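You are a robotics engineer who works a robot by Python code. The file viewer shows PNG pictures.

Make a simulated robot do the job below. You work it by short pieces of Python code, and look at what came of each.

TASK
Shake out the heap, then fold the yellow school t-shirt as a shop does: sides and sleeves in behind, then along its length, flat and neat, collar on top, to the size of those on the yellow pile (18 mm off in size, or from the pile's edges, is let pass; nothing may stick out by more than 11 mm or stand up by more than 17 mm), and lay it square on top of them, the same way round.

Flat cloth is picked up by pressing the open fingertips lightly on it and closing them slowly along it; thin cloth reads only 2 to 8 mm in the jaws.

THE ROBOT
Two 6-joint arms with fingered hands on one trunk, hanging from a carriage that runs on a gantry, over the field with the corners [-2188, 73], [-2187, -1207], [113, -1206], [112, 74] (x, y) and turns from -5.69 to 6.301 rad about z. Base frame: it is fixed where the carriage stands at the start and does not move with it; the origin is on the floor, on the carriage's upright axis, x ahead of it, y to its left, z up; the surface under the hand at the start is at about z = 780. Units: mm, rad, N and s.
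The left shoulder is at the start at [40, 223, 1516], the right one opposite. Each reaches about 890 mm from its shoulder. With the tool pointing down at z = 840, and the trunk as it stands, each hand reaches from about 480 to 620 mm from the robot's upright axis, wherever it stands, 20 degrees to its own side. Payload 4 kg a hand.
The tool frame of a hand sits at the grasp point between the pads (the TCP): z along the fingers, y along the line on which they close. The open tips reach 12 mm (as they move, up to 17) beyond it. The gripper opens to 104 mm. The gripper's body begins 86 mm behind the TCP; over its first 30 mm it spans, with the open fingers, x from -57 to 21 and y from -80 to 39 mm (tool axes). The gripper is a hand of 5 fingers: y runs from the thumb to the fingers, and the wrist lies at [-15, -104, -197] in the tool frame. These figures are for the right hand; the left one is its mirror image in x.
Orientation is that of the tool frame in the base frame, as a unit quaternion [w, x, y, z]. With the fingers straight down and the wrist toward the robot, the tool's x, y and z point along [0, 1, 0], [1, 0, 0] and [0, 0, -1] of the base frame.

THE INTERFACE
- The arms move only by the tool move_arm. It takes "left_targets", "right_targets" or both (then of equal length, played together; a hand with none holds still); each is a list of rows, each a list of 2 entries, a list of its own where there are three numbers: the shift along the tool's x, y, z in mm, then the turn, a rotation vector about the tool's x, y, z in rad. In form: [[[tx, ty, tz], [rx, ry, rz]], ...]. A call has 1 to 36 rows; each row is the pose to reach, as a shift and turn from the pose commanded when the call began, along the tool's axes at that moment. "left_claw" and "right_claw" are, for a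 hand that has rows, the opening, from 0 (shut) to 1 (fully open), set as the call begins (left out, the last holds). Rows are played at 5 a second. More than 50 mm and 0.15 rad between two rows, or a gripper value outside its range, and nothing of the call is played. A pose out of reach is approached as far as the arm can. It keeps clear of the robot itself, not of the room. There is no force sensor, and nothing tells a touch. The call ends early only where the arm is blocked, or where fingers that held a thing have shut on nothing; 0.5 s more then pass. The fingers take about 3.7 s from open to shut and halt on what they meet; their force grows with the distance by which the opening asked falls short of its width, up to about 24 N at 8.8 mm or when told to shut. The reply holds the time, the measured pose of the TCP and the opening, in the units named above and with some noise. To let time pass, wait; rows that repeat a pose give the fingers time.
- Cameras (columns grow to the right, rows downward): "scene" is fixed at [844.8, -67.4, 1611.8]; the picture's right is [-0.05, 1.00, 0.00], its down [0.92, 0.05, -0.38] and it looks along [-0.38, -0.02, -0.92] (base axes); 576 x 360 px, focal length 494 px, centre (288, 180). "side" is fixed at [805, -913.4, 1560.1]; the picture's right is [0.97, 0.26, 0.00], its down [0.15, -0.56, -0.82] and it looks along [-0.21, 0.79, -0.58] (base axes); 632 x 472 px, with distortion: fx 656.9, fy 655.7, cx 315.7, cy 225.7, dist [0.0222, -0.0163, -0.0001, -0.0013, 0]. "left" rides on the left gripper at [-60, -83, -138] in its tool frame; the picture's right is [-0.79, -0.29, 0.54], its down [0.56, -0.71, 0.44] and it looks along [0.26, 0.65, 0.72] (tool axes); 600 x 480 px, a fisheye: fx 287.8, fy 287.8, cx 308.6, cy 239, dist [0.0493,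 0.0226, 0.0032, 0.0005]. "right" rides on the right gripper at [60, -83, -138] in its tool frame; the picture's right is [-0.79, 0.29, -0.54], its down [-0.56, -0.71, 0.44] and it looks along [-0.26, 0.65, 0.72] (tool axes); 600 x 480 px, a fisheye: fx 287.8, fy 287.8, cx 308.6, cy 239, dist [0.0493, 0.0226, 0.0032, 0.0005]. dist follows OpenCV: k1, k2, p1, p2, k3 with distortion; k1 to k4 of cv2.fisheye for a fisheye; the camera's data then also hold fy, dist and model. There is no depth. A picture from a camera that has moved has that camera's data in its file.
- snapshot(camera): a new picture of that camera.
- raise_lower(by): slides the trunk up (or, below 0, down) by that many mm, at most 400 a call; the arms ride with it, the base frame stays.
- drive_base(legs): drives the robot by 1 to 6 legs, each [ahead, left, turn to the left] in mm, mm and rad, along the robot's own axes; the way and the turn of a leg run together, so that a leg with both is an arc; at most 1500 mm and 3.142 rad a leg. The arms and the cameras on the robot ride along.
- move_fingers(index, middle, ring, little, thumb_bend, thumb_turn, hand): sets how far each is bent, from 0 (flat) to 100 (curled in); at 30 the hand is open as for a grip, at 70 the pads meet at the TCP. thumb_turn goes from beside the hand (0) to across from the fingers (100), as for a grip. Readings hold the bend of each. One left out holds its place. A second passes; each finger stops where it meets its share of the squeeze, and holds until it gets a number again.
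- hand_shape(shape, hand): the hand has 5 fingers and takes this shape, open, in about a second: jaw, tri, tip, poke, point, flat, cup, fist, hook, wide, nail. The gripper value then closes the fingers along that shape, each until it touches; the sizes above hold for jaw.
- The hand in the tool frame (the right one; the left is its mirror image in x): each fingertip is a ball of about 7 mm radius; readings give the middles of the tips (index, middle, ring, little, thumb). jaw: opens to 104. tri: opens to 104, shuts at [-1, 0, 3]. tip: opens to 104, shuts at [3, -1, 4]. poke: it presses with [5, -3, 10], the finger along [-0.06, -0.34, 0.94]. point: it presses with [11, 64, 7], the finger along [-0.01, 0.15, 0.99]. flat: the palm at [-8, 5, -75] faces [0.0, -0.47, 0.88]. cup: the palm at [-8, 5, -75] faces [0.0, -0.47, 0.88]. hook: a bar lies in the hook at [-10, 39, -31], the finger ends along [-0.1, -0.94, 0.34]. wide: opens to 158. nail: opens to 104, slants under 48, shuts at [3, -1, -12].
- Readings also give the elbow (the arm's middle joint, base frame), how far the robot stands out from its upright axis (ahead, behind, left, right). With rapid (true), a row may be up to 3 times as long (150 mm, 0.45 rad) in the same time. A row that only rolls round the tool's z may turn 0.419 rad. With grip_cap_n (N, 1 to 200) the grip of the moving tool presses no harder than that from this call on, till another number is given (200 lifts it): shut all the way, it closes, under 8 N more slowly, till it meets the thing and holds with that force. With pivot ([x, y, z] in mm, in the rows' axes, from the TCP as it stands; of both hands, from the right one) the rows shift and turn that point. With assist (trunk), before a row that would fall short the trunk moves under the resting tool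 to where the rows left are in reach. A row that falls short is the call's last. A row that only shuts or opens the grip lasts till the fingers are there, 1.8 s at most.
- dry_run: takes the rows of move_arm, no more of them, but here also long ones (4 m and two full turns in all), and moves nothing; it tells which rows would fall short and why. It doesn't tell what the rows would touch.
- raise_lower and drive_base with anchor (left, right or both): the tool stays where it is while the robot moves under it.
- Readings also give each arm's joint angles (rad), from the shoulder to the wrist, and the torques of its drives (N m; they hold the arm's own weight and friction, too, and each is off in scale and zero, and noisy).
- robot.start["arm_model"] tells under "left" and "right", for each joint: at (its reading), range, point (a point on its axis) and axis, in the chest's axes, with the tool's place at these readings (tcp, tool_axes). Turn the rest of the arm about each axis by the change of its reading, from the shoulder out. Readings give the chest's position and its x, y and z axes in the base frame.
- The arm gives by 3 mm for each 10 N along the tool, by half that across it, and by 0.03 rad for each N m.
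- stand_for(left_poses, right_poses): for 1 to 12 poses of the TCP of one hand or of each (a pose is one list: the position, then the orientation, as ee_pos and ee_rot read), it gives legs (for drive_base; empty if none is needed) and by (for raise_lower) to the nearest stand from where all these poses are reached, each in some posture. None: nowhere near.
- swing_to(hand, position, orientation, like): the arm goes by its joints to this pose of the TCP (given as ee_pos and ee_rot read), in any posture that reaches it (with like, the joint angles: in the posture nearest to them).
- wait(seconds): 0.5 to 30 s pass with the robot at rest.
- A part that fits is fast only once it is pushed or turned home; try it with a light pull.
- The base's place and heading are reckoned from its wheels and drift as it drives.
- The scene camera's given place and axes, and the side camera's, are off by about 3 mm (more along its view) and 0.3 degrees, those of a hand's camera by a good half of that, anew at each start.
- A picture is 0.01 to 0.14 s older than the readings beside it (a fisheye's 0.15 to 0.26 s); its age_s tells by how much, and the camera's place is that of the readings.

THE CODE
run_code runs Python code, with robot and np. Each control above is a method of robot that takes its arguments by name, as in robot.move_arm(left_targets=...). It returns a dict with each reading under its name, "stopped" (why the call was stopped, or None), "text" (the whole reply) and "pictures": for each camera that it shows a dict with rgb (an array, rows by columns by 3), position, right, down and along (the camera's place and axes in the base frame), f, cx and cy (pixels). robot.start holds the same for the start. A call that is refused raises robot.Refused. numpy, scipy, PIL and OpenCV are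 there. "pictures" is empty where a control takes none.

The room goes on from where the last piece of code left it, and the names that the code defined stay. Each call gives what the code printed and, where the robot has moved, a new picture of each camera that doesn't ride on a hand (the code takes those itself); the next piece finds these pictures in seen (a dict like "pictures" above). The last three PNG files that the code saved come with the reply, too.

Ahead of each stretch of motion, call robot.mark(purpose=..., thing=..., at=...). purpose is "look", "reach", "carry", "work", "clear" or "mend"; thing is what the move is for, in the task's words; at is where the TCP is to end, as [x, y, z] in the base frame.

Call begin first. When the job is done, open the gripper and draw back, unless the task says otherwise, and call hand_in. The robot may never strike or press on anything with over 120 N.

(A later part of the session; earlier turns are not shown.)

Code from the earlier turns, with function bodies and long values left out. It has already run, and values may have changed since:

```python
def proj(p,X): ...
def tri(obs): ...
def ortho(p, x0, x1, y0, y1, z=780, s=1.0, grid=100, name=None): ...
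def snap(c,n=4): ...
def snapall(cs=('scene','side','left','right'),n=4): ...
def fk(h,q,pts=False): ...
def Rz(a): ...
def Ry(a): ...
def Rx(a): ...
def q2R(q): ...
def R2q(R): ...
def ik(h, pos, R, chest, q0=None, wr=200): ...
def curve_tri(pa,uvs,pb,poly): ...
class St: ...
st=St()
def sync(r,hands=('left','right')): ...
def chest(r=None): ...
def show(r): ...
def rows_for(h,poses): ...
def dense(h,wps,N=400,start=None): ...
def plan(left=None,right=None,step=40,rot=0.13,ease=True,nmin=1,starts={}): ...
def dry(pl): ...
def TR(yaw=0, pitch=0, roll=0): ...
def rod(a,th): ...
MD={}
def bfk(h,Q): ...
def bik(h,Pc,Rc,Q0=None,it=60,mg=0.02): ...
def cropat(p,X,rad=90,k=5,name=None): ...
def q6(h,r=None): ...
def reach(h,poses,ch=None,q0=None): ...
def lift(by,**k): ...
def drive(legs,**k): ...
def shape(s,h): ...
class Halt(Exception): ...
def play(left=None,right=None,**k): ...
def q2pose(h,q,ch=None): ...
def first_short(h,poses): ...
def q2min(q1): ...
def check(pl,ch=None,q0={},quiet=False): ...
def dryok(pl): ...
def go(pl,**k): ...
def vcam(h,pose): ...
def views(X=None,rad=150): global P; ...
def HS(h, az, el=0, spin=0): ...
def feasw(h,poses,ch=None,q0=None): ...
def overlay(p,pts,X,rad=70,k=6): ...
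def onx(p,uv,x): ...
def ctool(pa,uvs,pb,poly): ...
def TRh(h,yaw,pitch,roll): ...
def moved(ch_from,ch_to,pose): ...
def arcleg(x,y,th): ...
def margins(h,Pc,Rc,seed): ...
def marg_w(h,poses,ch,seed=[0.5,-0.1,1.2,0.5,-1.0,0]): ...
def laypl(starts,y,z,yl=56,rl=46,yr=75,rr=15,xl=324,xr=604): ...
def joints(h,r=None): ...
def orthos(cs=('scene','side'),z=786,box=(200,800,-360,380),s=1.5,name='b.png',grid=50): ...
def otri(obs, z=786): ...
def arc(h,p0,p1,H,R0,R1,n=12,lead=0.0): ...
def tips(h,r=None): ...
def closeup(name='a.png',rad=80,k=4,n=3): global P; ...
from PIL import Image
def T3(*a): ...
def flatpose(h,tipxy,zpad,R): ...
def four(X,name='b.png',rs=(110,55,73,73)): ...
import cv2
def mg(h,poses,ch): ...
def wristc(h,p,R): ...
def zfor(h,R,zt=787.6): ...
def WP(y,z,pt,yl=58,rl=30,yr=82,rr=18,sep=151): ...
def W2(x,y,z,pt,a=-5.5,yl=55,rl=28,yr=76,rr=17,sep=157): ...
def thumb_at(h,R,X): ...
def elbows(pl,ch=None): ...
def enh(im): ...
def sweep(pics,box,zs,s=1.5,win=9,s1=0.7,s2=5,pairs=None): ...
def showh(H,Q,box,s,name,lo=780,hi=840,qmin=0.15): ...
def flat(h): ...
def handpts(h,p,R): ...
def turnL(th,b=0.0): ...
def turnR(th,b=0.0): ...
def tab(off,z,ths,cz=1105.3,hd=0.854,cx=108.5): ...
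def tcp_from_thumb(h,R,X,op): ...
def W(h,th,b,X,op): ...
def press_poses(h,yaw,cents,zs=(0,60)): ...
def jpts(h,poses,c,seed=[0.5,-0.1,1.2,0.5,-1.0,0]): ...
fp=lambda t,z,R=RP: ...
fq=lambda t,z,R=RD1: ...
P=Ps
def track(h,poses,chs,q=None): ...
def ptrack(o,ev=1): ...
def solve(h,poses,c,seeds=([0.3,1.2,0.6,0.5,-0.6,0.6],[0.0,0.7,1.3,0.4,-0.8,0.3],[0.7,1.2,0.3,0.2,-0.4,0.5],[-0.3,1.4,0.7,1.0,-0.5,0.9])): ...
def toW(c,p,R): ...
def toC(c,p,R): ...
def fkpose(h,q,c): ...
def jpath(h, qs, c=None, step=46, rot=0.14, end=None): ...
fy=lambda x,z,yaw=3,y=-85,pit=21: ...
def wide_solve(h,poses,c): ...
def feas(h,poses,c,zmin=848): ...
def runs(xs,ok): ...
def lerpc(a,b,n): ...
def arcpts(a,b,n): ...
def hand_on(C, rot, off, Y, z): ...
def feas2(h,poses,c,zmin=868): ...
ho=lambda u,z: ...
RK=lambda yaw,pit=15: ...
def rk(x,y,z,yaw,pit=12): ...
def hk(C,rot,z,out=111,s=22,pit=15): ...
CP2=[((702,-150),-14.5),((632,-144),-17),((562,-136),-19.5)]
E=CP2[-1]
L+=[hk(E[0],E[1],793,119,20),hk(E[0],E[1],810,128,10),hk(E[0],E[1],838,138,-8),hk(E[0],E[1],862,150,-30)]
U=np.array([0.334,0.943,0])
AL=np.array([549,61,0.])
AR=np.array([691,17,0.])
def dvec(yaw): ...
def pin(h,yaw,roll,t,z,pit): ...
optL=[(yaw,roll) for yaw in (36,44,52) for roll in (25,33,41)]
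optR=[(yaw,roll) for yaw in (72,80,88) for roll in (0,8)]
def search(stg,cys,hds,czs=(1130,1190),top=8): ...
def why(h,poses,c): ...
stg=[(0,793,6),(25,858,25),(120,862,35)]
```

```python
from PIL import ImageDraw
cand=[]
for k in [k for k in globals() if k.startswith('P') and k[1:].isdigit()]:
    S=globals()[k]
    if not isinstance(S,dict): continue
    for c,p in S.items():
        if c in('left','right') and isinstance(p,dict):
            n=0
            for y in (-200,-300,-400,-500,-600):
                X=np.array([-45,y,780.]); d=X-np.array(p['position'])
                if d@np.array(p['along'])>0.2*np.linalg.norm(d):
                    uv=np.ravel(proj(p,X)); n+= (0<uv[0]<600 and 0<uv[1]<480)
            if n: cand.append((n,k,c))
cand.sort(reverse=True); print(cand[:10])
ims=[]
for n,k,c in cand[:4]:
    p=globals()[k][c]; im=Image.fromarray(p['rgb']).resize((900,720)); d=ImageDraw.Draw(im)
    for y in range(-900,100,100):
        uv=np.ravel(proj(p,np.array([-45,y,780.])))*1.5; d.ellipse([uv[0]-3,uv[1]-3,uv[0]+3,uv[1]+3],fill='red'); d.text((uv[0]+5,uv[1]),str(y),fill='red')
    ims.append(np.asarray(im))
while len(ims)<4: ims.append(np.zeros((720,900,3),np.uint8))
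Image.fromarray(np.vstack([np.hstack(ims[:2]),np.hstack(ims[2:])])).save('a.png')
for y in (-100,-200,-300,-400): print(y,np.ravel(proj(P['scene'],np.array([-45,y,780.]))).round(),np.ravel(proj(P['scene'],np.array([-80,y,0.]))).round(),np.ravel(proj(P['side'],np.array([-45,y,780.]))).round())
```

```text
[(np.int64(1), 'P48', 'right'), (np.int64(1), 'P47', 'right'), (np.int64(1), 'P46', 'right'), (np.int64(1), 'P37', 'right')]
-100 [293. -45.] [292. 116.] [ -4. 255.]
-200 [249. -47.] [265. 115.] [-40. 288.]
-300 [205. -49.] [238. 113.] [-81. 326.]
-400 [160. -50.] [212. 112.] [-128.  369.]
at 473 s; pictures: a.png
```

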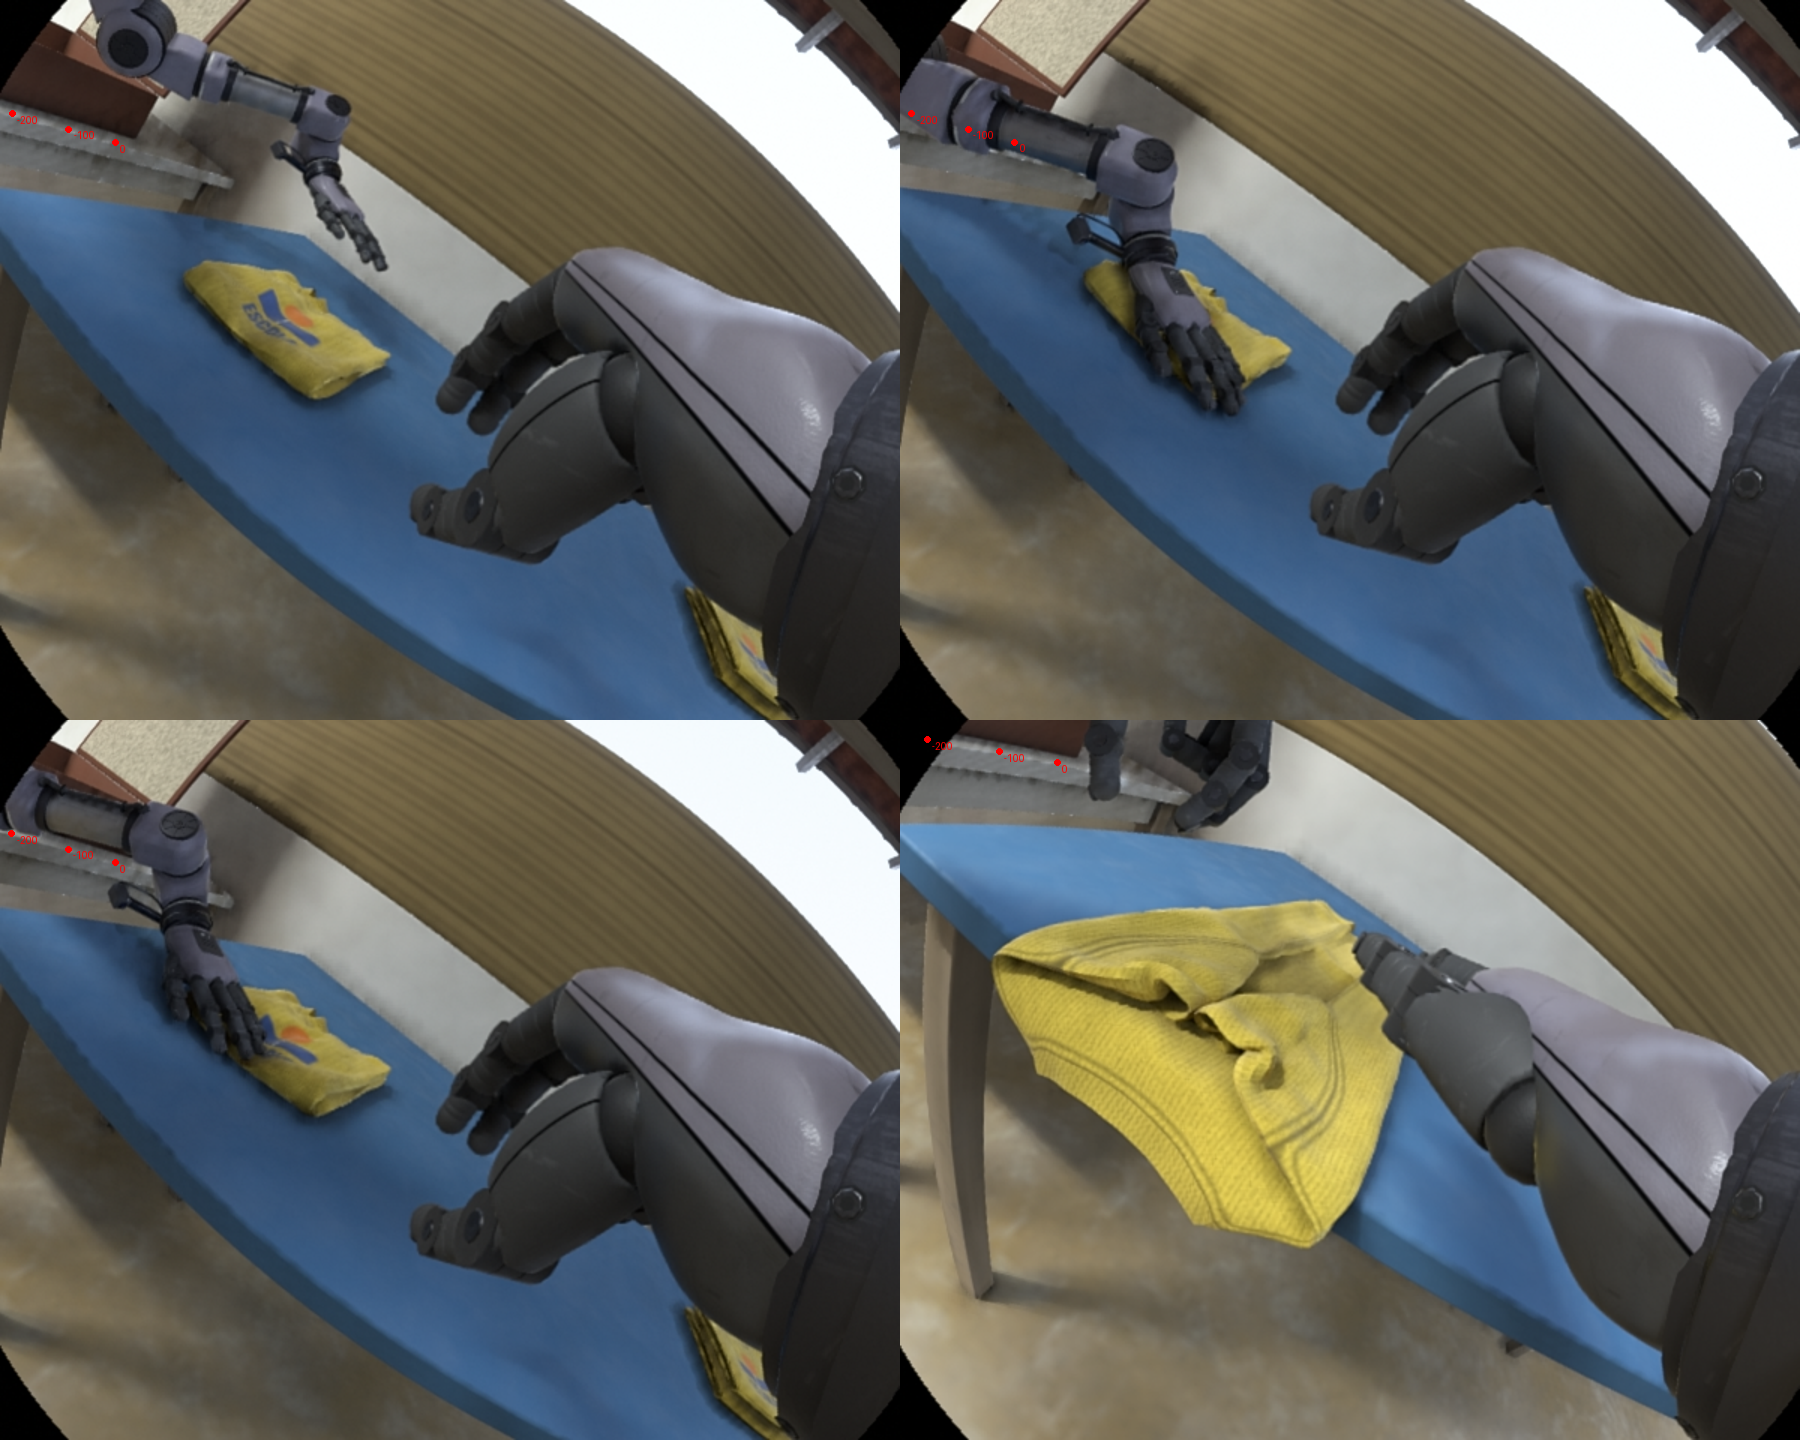

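```python
def tclear(J):
    # clearance of upper arm, elbow and forearm from the table top
    out=[]
    for j in J:
        best=1e9
        for a,b,r0,r1 in ((j[1],j[2],42,48),(j[2],j[2]+(j[4]-j[2])*0.4,48,42),(j[2]+(j[4]-j[2])*0.4,j[4],34,42)):
            for t in np.linspace(0,1,8):
                p=a+(b-a)*t; d=np.maximum(0,np.maximum(np.array([213,-348,740])-p,p-np.array([1597,375,780.6])))
                best=min(best,np.linalg.norm(d)-(r0+(r1-r0)*t))
        out.append(best)
    return np.array(out)
def wide2(h,poses,c):
    C=Rz(c[3]); Pc=np.array([C.T@(np.array(p,float)-np.array(c[:3])) for p,R in poses]);Rc=np.array([C.T@R for p,R in poses])
    Q,e,ps=bik(h,Pc,Rc,[0.7,-0.1,1.2,0.3,-1.1,0],it=70); m=MD[h]; J=ps@C.T+np.array(c[:3])
    mar=np.minimum.reduce([(Q[:,1]-q2min(Q[:,0]))*3,(Q[:,1]+0.39)*3,Q[:,2]-0.3,-Q[:,4]-0.3,Q[:,4]+1.95])
    return np.where(e<1,mar,-1),Q,J
stg=[(0,792,10),(0,845,10),(15,797,35),(45,803,35)]
res=[]
optL=[(yaw,roll) for yaw in (34,42,50) for roll in (28,35,42)]
optR=[(72,0),(80,0),(88,0)]
for hd in (44,48,52,56):
  for cy in (-500,-480,-460,-440):
    for cz in (1130,1160,1190):
        c=(112,cy,cz,np.radians(hd)); B={}
        for h,opt in (('left',optL),('right',optR)):
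            m,Q,J=wide2(h,[pin(h,y,r_,*s) for y,r_ in opt for s in stg],c); B[h]=m.reshape(len(opt),-1).min(1)
            if h=='left': B['c']=tclear(J[::4])
        res.append((hd,cy,cz,B['left'],B['right'],B['c']))
for i,o in enumerate(optL):
    bs=sorted(((min(r_[3][i],r_[4].max(),r_[5][i]/80),r_) for r_ in res),key=lambda a:-a[0])[:2]
    for b in bs: print('  L',o,'m %.2f'%b[0],b[1][:3],'mL %.2f clear %.0f'%(b[1][3][i],b[1][5][i]),'R',b[1][4].round(2))
```

```text
L (34, 28) m 0.09 (44, -480, 1130) mL 0.11 clear 65 R [ 0.09 -1.   -1.  ]
  L (34, 28) m 0.08 (48, -500, 1130) mL 0.10 clear 95 R [ 0.08 -1.   -1.  ]
  L (34, 35) m 0.21 (52, -500, 1160) mL 0.21 clear 102 R [ 0.25  0.14 -1.  ]
  L (34, 35) m 0.20 (48, -480, 1160) mL 0.20 clear 102 R [ 0.26  0.15 -1.  ]
  L (34, 42) m 0.34 (52, -500, 1130) mL 0.34 clear 86 R [0.34 0.31 0.14]
  L (34, 42) m 0.32 (48, -480, 1130) mL 0.37 clear 86 R [0.32 0.31 0.14]
  L (42, 28) m -0.15 (44, -480, 1130) mL -0.15 clear 55 R [ 0.09 -1.   -1.  ]
  L (42, 28) m -0.16 (48, -500, 1130) mL -0.16 clear 81 R [ 0.08 -1.   -1.  ]
  L (42, 35) m 0.07 (44, -480, 1130) mL 0.07 clear 55 R [ 0.09 -1.   -1.  ]
  L (42, 35) m 0.06 (48, -500, 1130) mL 0.06 clear 81 R [ 0.08 -1.   -1.  ]
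  L (42, 42) m 0.18 (52, -500, 1160) mL 0.18 clear 86 R [ 0.25  0.14 -1.  ]
  L (42, 42) m 0.18 (44, -460, 1160) mL 0.18 clear 72 R [ 0.18  0.15 -1.  ]
  L (50, 28) m -0.42 (44, -480, 1130) mL -0.42 clear 48 R [ 0.09 -1.   -1.  ]
  L (50, 28) m -0.42 (48, -500, 1130) mL -0.42 clear 71 R [ 0.08 -1.   -1.  ]
  L (50, 35) m -0.20 (44, -480, 1130) mL -0.20 clear 45 R [ 0.09 -1.   -1.  ]
  L (50, 35) m -0.21 (48, -500, 1130) mL -0.21 clear 68 R [ 0.08 -1.   -1.  ]
  L (50, 42) m 0.03 (44, -480, 1130) mL 0.03 clear 45 R [ 0.09 -1.   -1.  ]
  L (50, 42) m 0.01 (48, -500, 1130) mL 0.01 clear 66 R [ 0.08 -1.   -1.  ]
at 473 s; pictures: none, as the robot has not moved
```

```python
robot.mark(purpose='reach',thing='yellow school t-shirt',at=[630,55,850])
cS=(111.5,-485,1135,np.radians(49))
YL,RLr,YR=40,39,78
hovL=pin('left',YL,RLr,0,856,13); hovR=pin('right',YR,0,0,856,10)
for h,hv in (('left',hovL),('right',hovR)):
    m,Q,J=wide2(h,[hv,(hv[0]-[0,0,64],hv[1])],cS); print(h,m.round(2),Q.round(2),tclear(J).round())
tL=toW(chest(),*toC(cS,*hovL)); tR=toW(chest(),*toC(cS,*hovR)); print(tL[0].round(),tR[0].round())
pl=plan(left=[(st.cmd['left'][0]+[25,-60,45],st.cmd['left'][1]),tL],right=[(0.8*st.cmd['right'][0]+0.2*tR[0],st.cmd['right'][1]),tR],step=46,rot=0.13)
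check(pl); elbows(pl)
```

```text
left [0.49 0.51] [[ 0.77 -0.19  1.21  0.53 -1.12  0.06]
 [ 0.74 -0.17  1.07  0.6  -0.98 -0.05]] [87. 78.]
right [0.48 0.31] [[ 1.06 -0.18  0.78  0.22 -1.08 -0.41]
 [ 1.05 -0.17  0.61  0.25 -0.9  -0.47]] [167. 146.]
[ 769. -640.  949.] [ 767. -775.  949.]
left n 12 maxerr 0.0  body 0.14@9 lim 0.21 |q5| 1.12 dq 0.19 elb y<-12 z>891 wr y<-157 z>1036 end [ 0.77 -0.19  1.21  0.53 -1.12  0.06]
right n 12 maxerr 0.0  body 0.22@11 lim 0.22 |q5| 1.08 dq 0.17 elb y<-644 z>974 wr y<-797 z>1084 end [ 1.06 -0.18  0.78  0.22 -1.08 -0.41]
left elbow [[264, -12, 917], [284, -91, 892], [305, -115, 891], [328, -133, 893], [347, -168, 898], [363, -203, 905], [377, -234, 916], [390, -262, 930], [404, -285, 947], [420, -306, 967], [437, -325, 991], [447, -333, 1005]]
right elbow [[210, -733, 974], [229, -729, 984], [241, -718, 986], [254, -702, 987], [270, -687, 993], [284, -675, 1001], [298, -665, 1011], [311, -657, 1023], [323, -651, 1038], [336, -647, 1055], [348, -645, 1076], [355, -644, 1089]]
at 473 s; pictures: none, as the robot has not moved
```

```python
shape('tri','left')
r=go(pl,lc=0.3,rc=0.3)
print(np.round(arcpts(chest(),(cS[0],cS[1],1227,cS[3]),5),2).tolist())
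drive([arcleg(cS[0],cS[1],cS[3])])
lift(1135-chest()[2])
views(); P59=P
orthos(('scene','side'),z=800,box=(470,790,-80,220),s=2.8,name='b.png',grid=20)
for h in ('left','right'): print(h,np.round(tips(h),1).tolist(),st.r[h+'_fingertips'])
```

```text
left tri [31.0, 30.0, 92.0, 92.0, 33.0, 93.0] [[-10.9, 57.2, 2.3], [10.4, 58.9, 3.6], [25.1, -8.2, -50.0], [42.3, -11.4, -55.9], [-7.9, -52.0, 3.5]] 98.0
left n 12 maxerr 0.0  body 0.14@9 lim 0.21 |q5| 1.12 dq 0.19 elb y<-12 z>891 wr y<-157 z>1036 end [ 0.77 -0.19  1.21  0.53 -1.12  0.06]
right n 12 maxerr 0.0  body 0.22@11 lim 0.22 |q5| 1.08 dq 0.17 elb y<-644 z>974 wr y<-797 z>1084 end [ 1.06 -0.18  0.78  0.22 -1.08 -0.41]
t 476.6 stopped None chest [ 111.3   -344.2   1227.6     -0.456]
  left [ 768.9 -639.5  948.5] err [-0.4  0.5 -0.1] rot err 0.003 w 29.3 q [ 0.77 -0.19  0.    1.21  0.53 -1.12  0.06] elb [447.0, -333.0, 1005.0]
  right [ 766.5 -774.1  948.7] err [-0.7  0.7  0.1] rot err 0.005 w 33.1 q [ 1.06 -0.18  0.    0.78  0.22 -1.09 -0.42] elb [354.0, -644.0, 1088.0]
[[111.3, -344.2, 1227.6, -0.46], [93.56, -377.45, 1227.6, -0.13], [87.46, -414.63, 1227.6, 0.2], [93.66, -451.8, 1227.6, 0.53], [111.5, -485.0, 1227.6, 0.86]]
t 480.4 stopped None chest [ 110.6   -484.9   1227.6      0.846]
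  left [570.   70.5 948.6] err [0. 0. 0.] rot err 0.000 w 29.3 q [ 0.76 -0.19  0.    1.21  0.53 -1.12  0.06] elb [188.0, -159.0, 1005.0]
  right [699.5  33.2 948.8] err [0. 0. 0.] rot err 0.000 w 33.1 q [ 1.06 -0.18  0.    0.78  0.22 -1.08 -0.42] elb [464.0, -330.0, 1089.0]
t 482.1 stopped None chest [ 110.7   -484.7   1135.1      0.846]
  left [569.7  71.1 856.7] err [0. 0. 0.] rot err 0.000 w 29.3 q [ 0.76 -0.19  0.    1.21  0.53 -1.12  0.06] elb [188.0, -159.0, 912.0]
  right [699.4  33.7 856.9] err [0. 0. 0.] rot err 0.000 w 33.1 q [ 1.06 -0.18  0.    0.78  0.22 -1.08 -0.42] elb [464.0, -330.0, 997.0]
left [[592.9, 78.5, 863.2], [584.9, 90.4, 852.6], [554.4, 55.6, 849.1]] [[-7.7, 23.5, 4.8], [10.0, 22.4, 4.0], [26.2, -6.9, -55.3], [42.1, -9.6, -61.7], [-0.2, -22.8, 3.3]]
right [[695.2, 58.2, 856.8], [714.7, 54.8, 856.9], [694.2, 11.0, 849.5]] [[9.3, 22.7, 4.2], [-10.5, 23.5, 4.2], [-25.7, -7.1, -55.1], [-42.3, -10.6, -61.6], [0.3, -24.2, 3.2]]
at 482 s; pictures: scene, side, a.png, b.png
```

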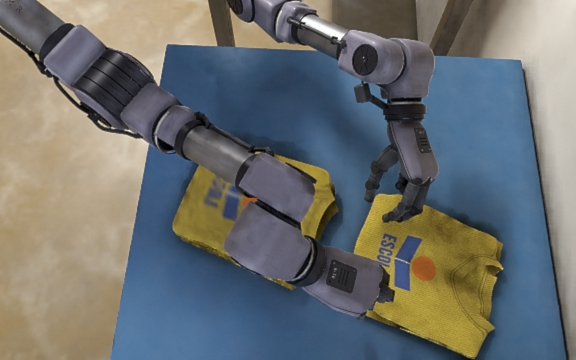

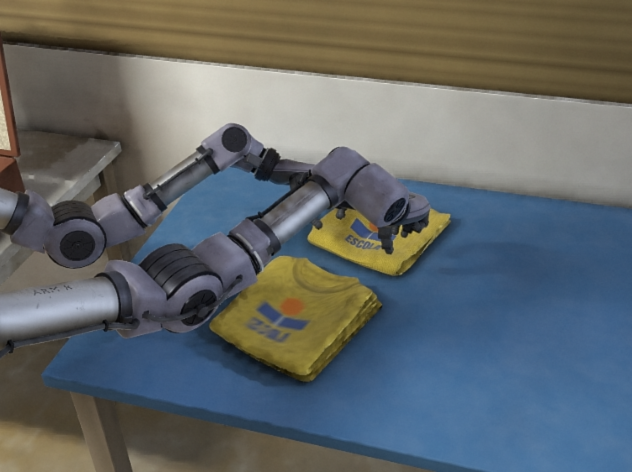

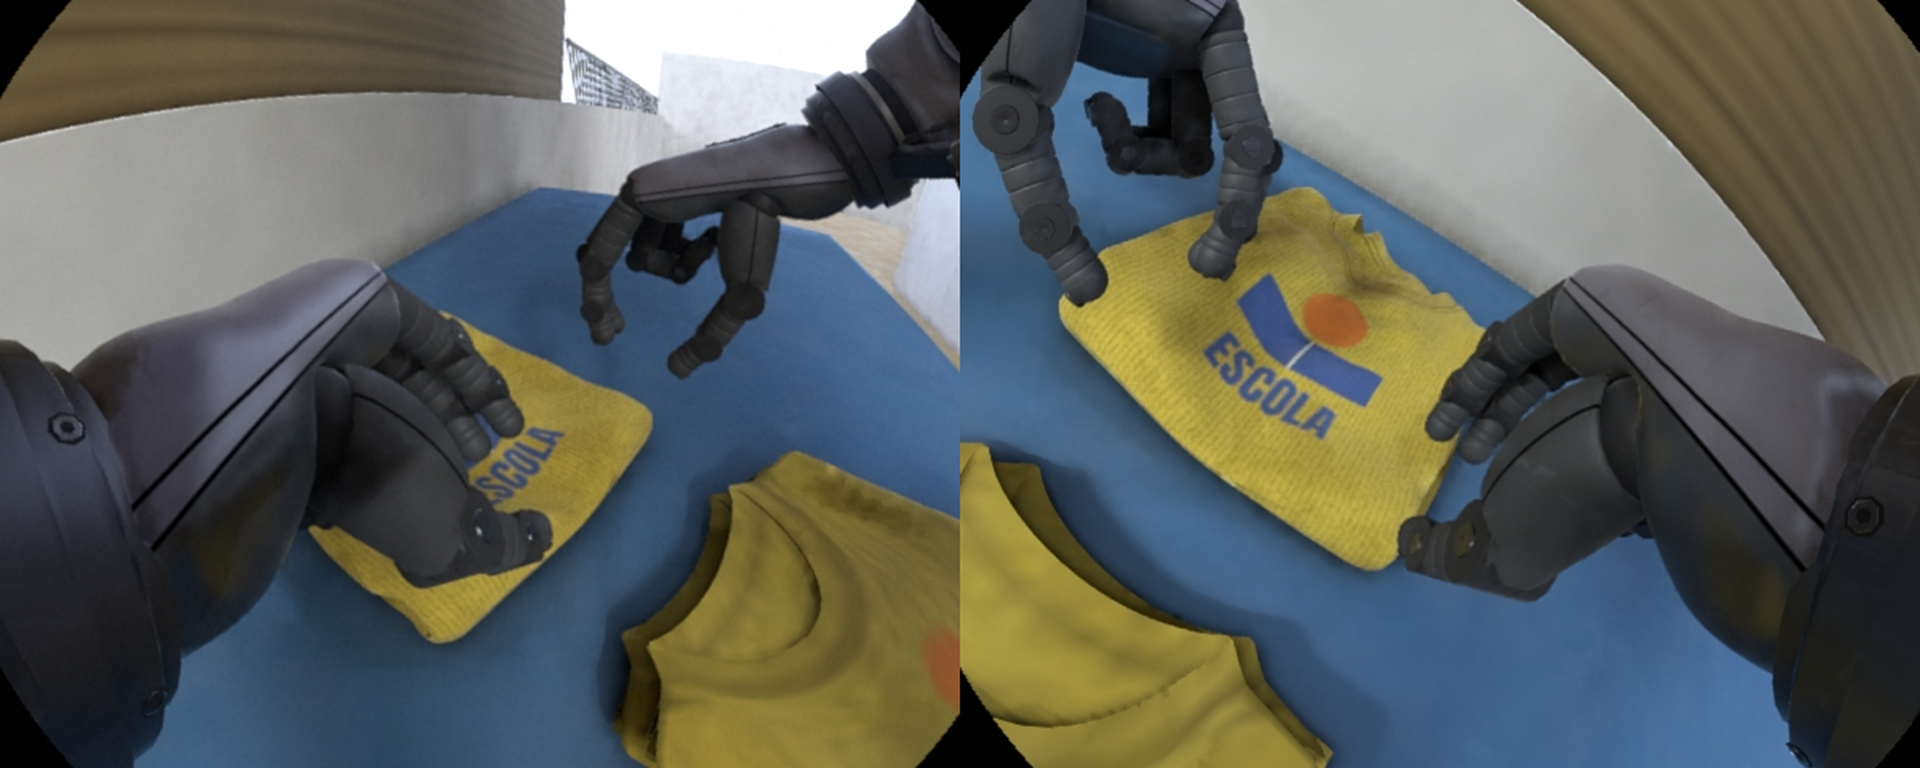

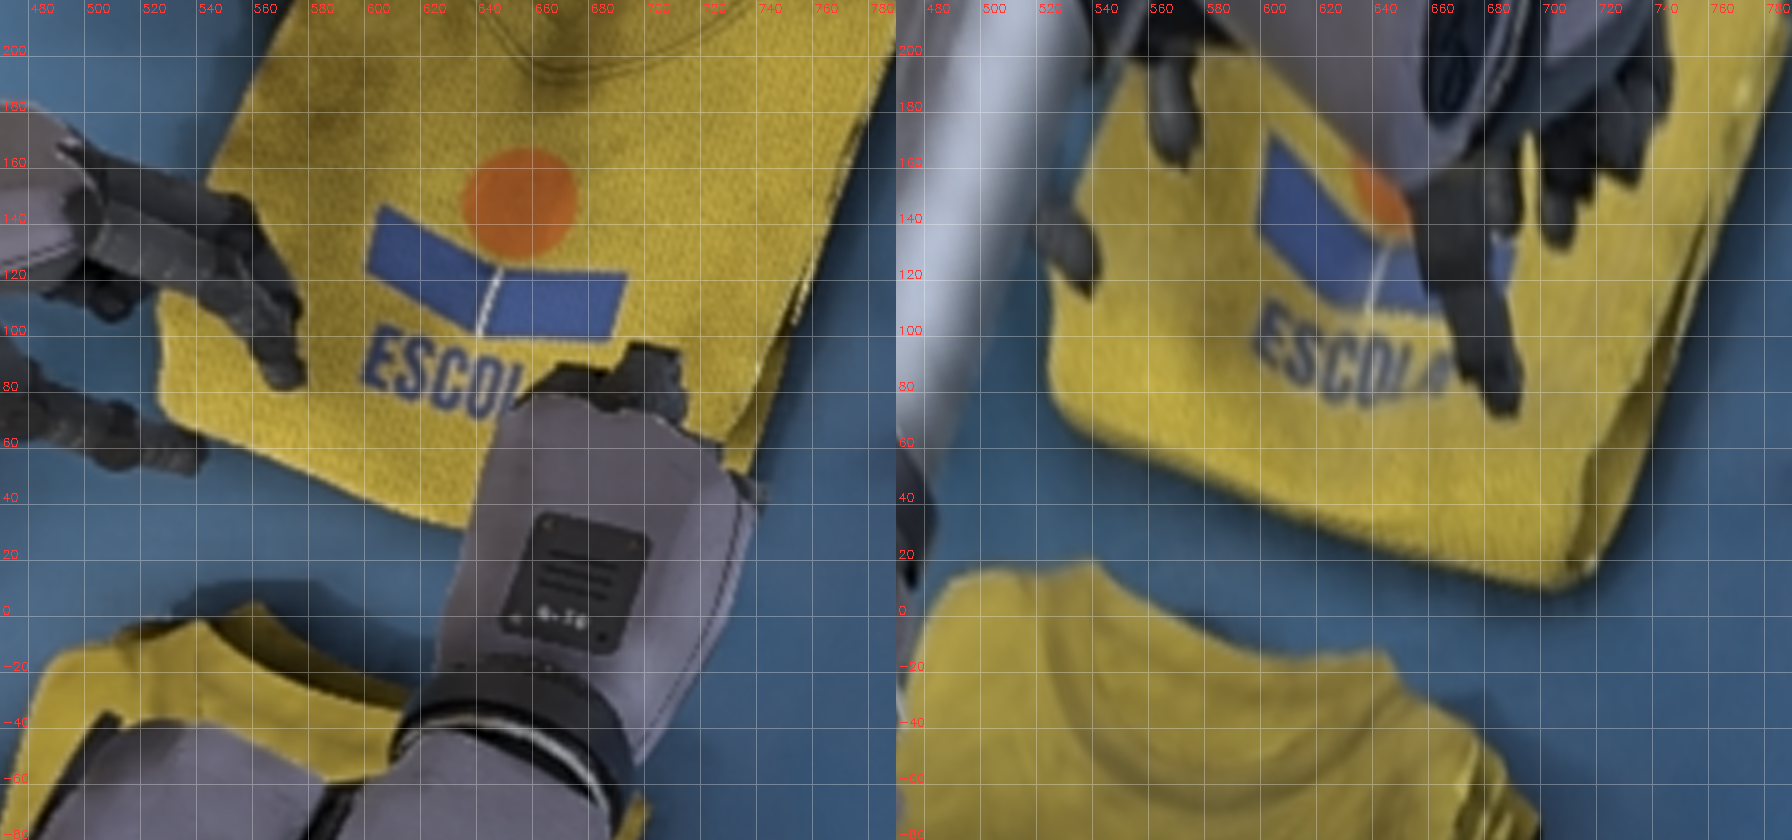

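```python
P=views(); P60=P
orthos(z=800,box=(400,860,-320,330),s=2.0)
print(tips('left'),tips('right'),chest())
```

```text
[[592.9  78.5 863.2]
 [584.9  90.4 852.6]
 [554.4  55.6 849.1]] [[695.2  58.2 856.8]
 [714.7  54.8 856.9]
 [694.2  11.  849.5]] (110.7, -484.7, 1135.1, 0.8463878862479975)
at 482 s; pictures: a.png, b.png
```

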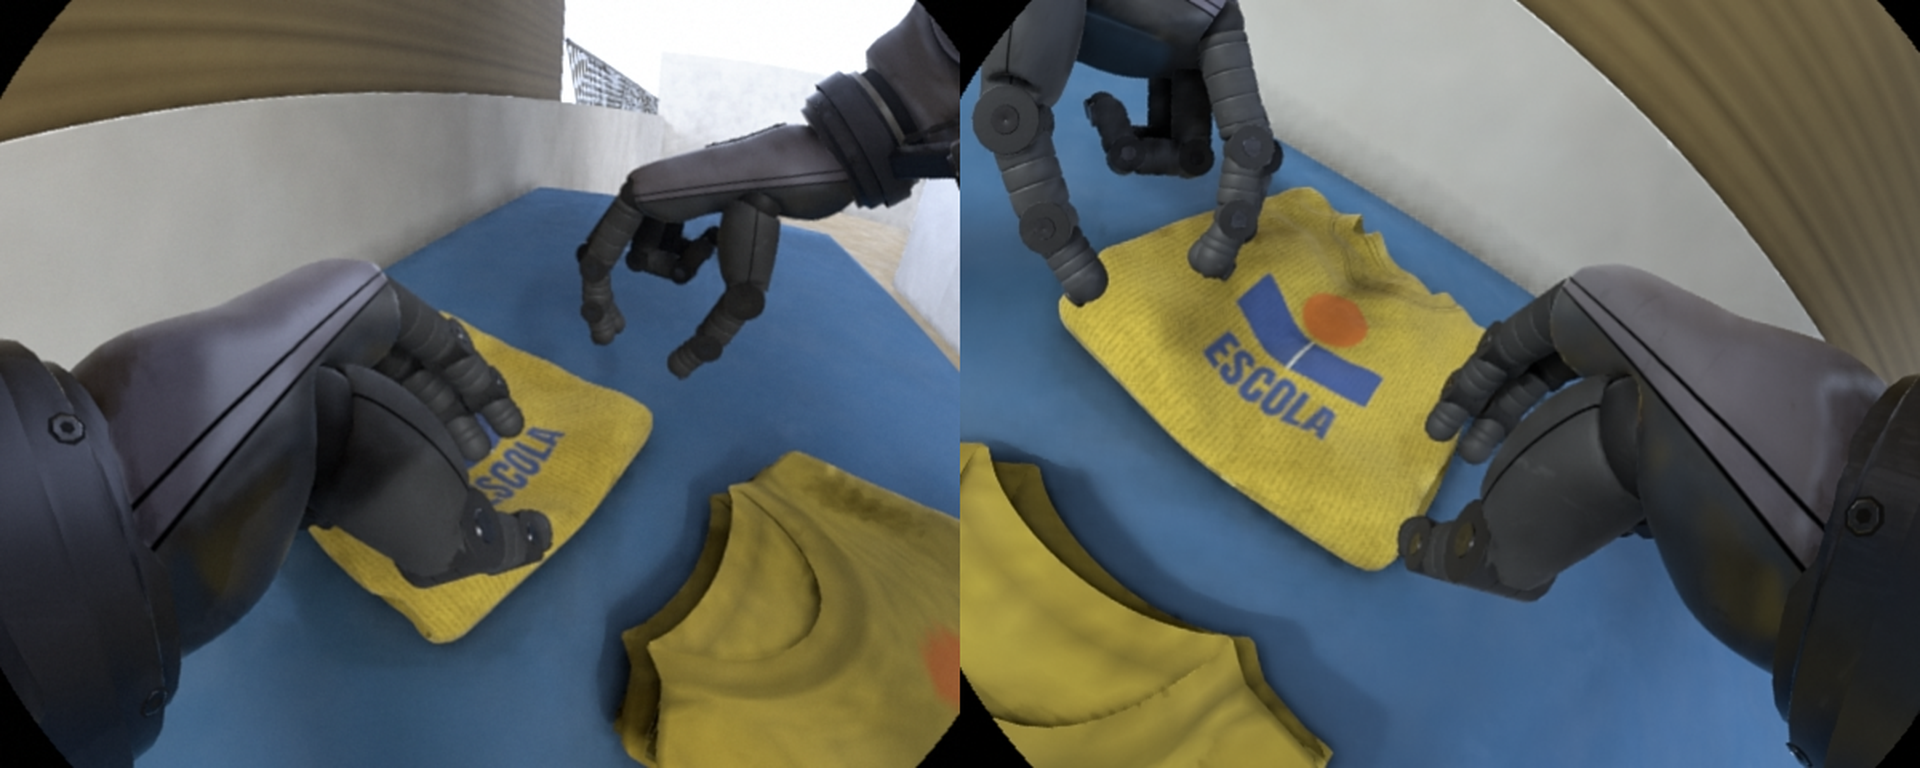

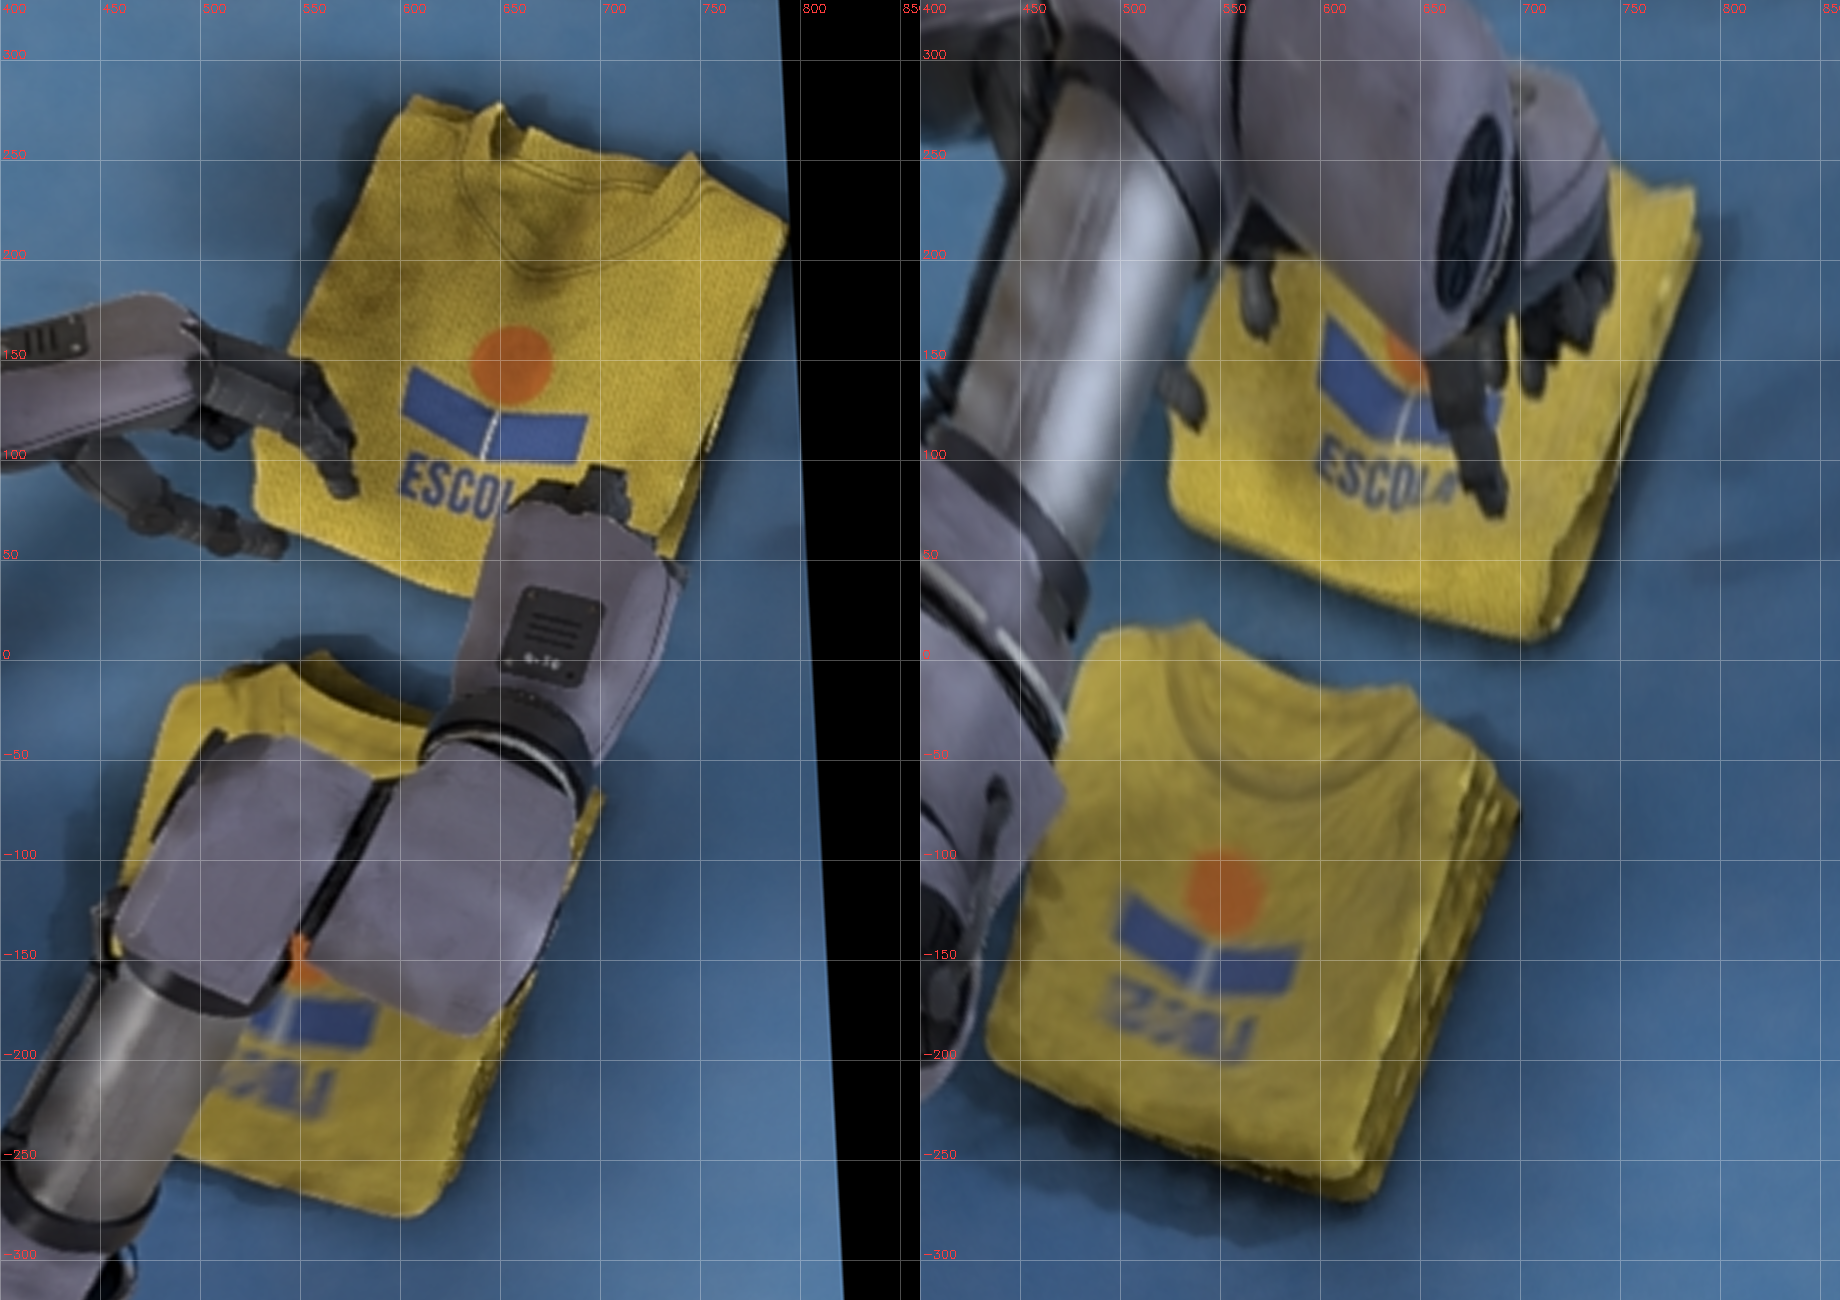

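```python
ims=[ortho(P[c],480,820,-80,300,z=797,s=2.6,grid=20) for c in ('left','right')]
Image.fromarray(np.hstack(ims)).save('b.png')
def mark_pts(c,pts,s=3):
    im=cv2.resize(P[c]['rgb'],None,fx=s,fy=s,interpolation=cv2.INTER_CUBIC)
    for X in pts:
        u=proj(P[c],np.array(X,float)); cv2.circle(im,(int((u[0]+.5)*s),int((u[1]+.5)*s)),4,(255,0,0),1)
    return im
pts=list(tips('left'))+list(tips('right'))
Image.fromarray(mark_pts('scene',pts)).save('c.png')
Image.fromarray(mark_pts('side',pts)).save('d.png')
```

```text
at 482 s; pictures: b.png, c.png, d.png
```

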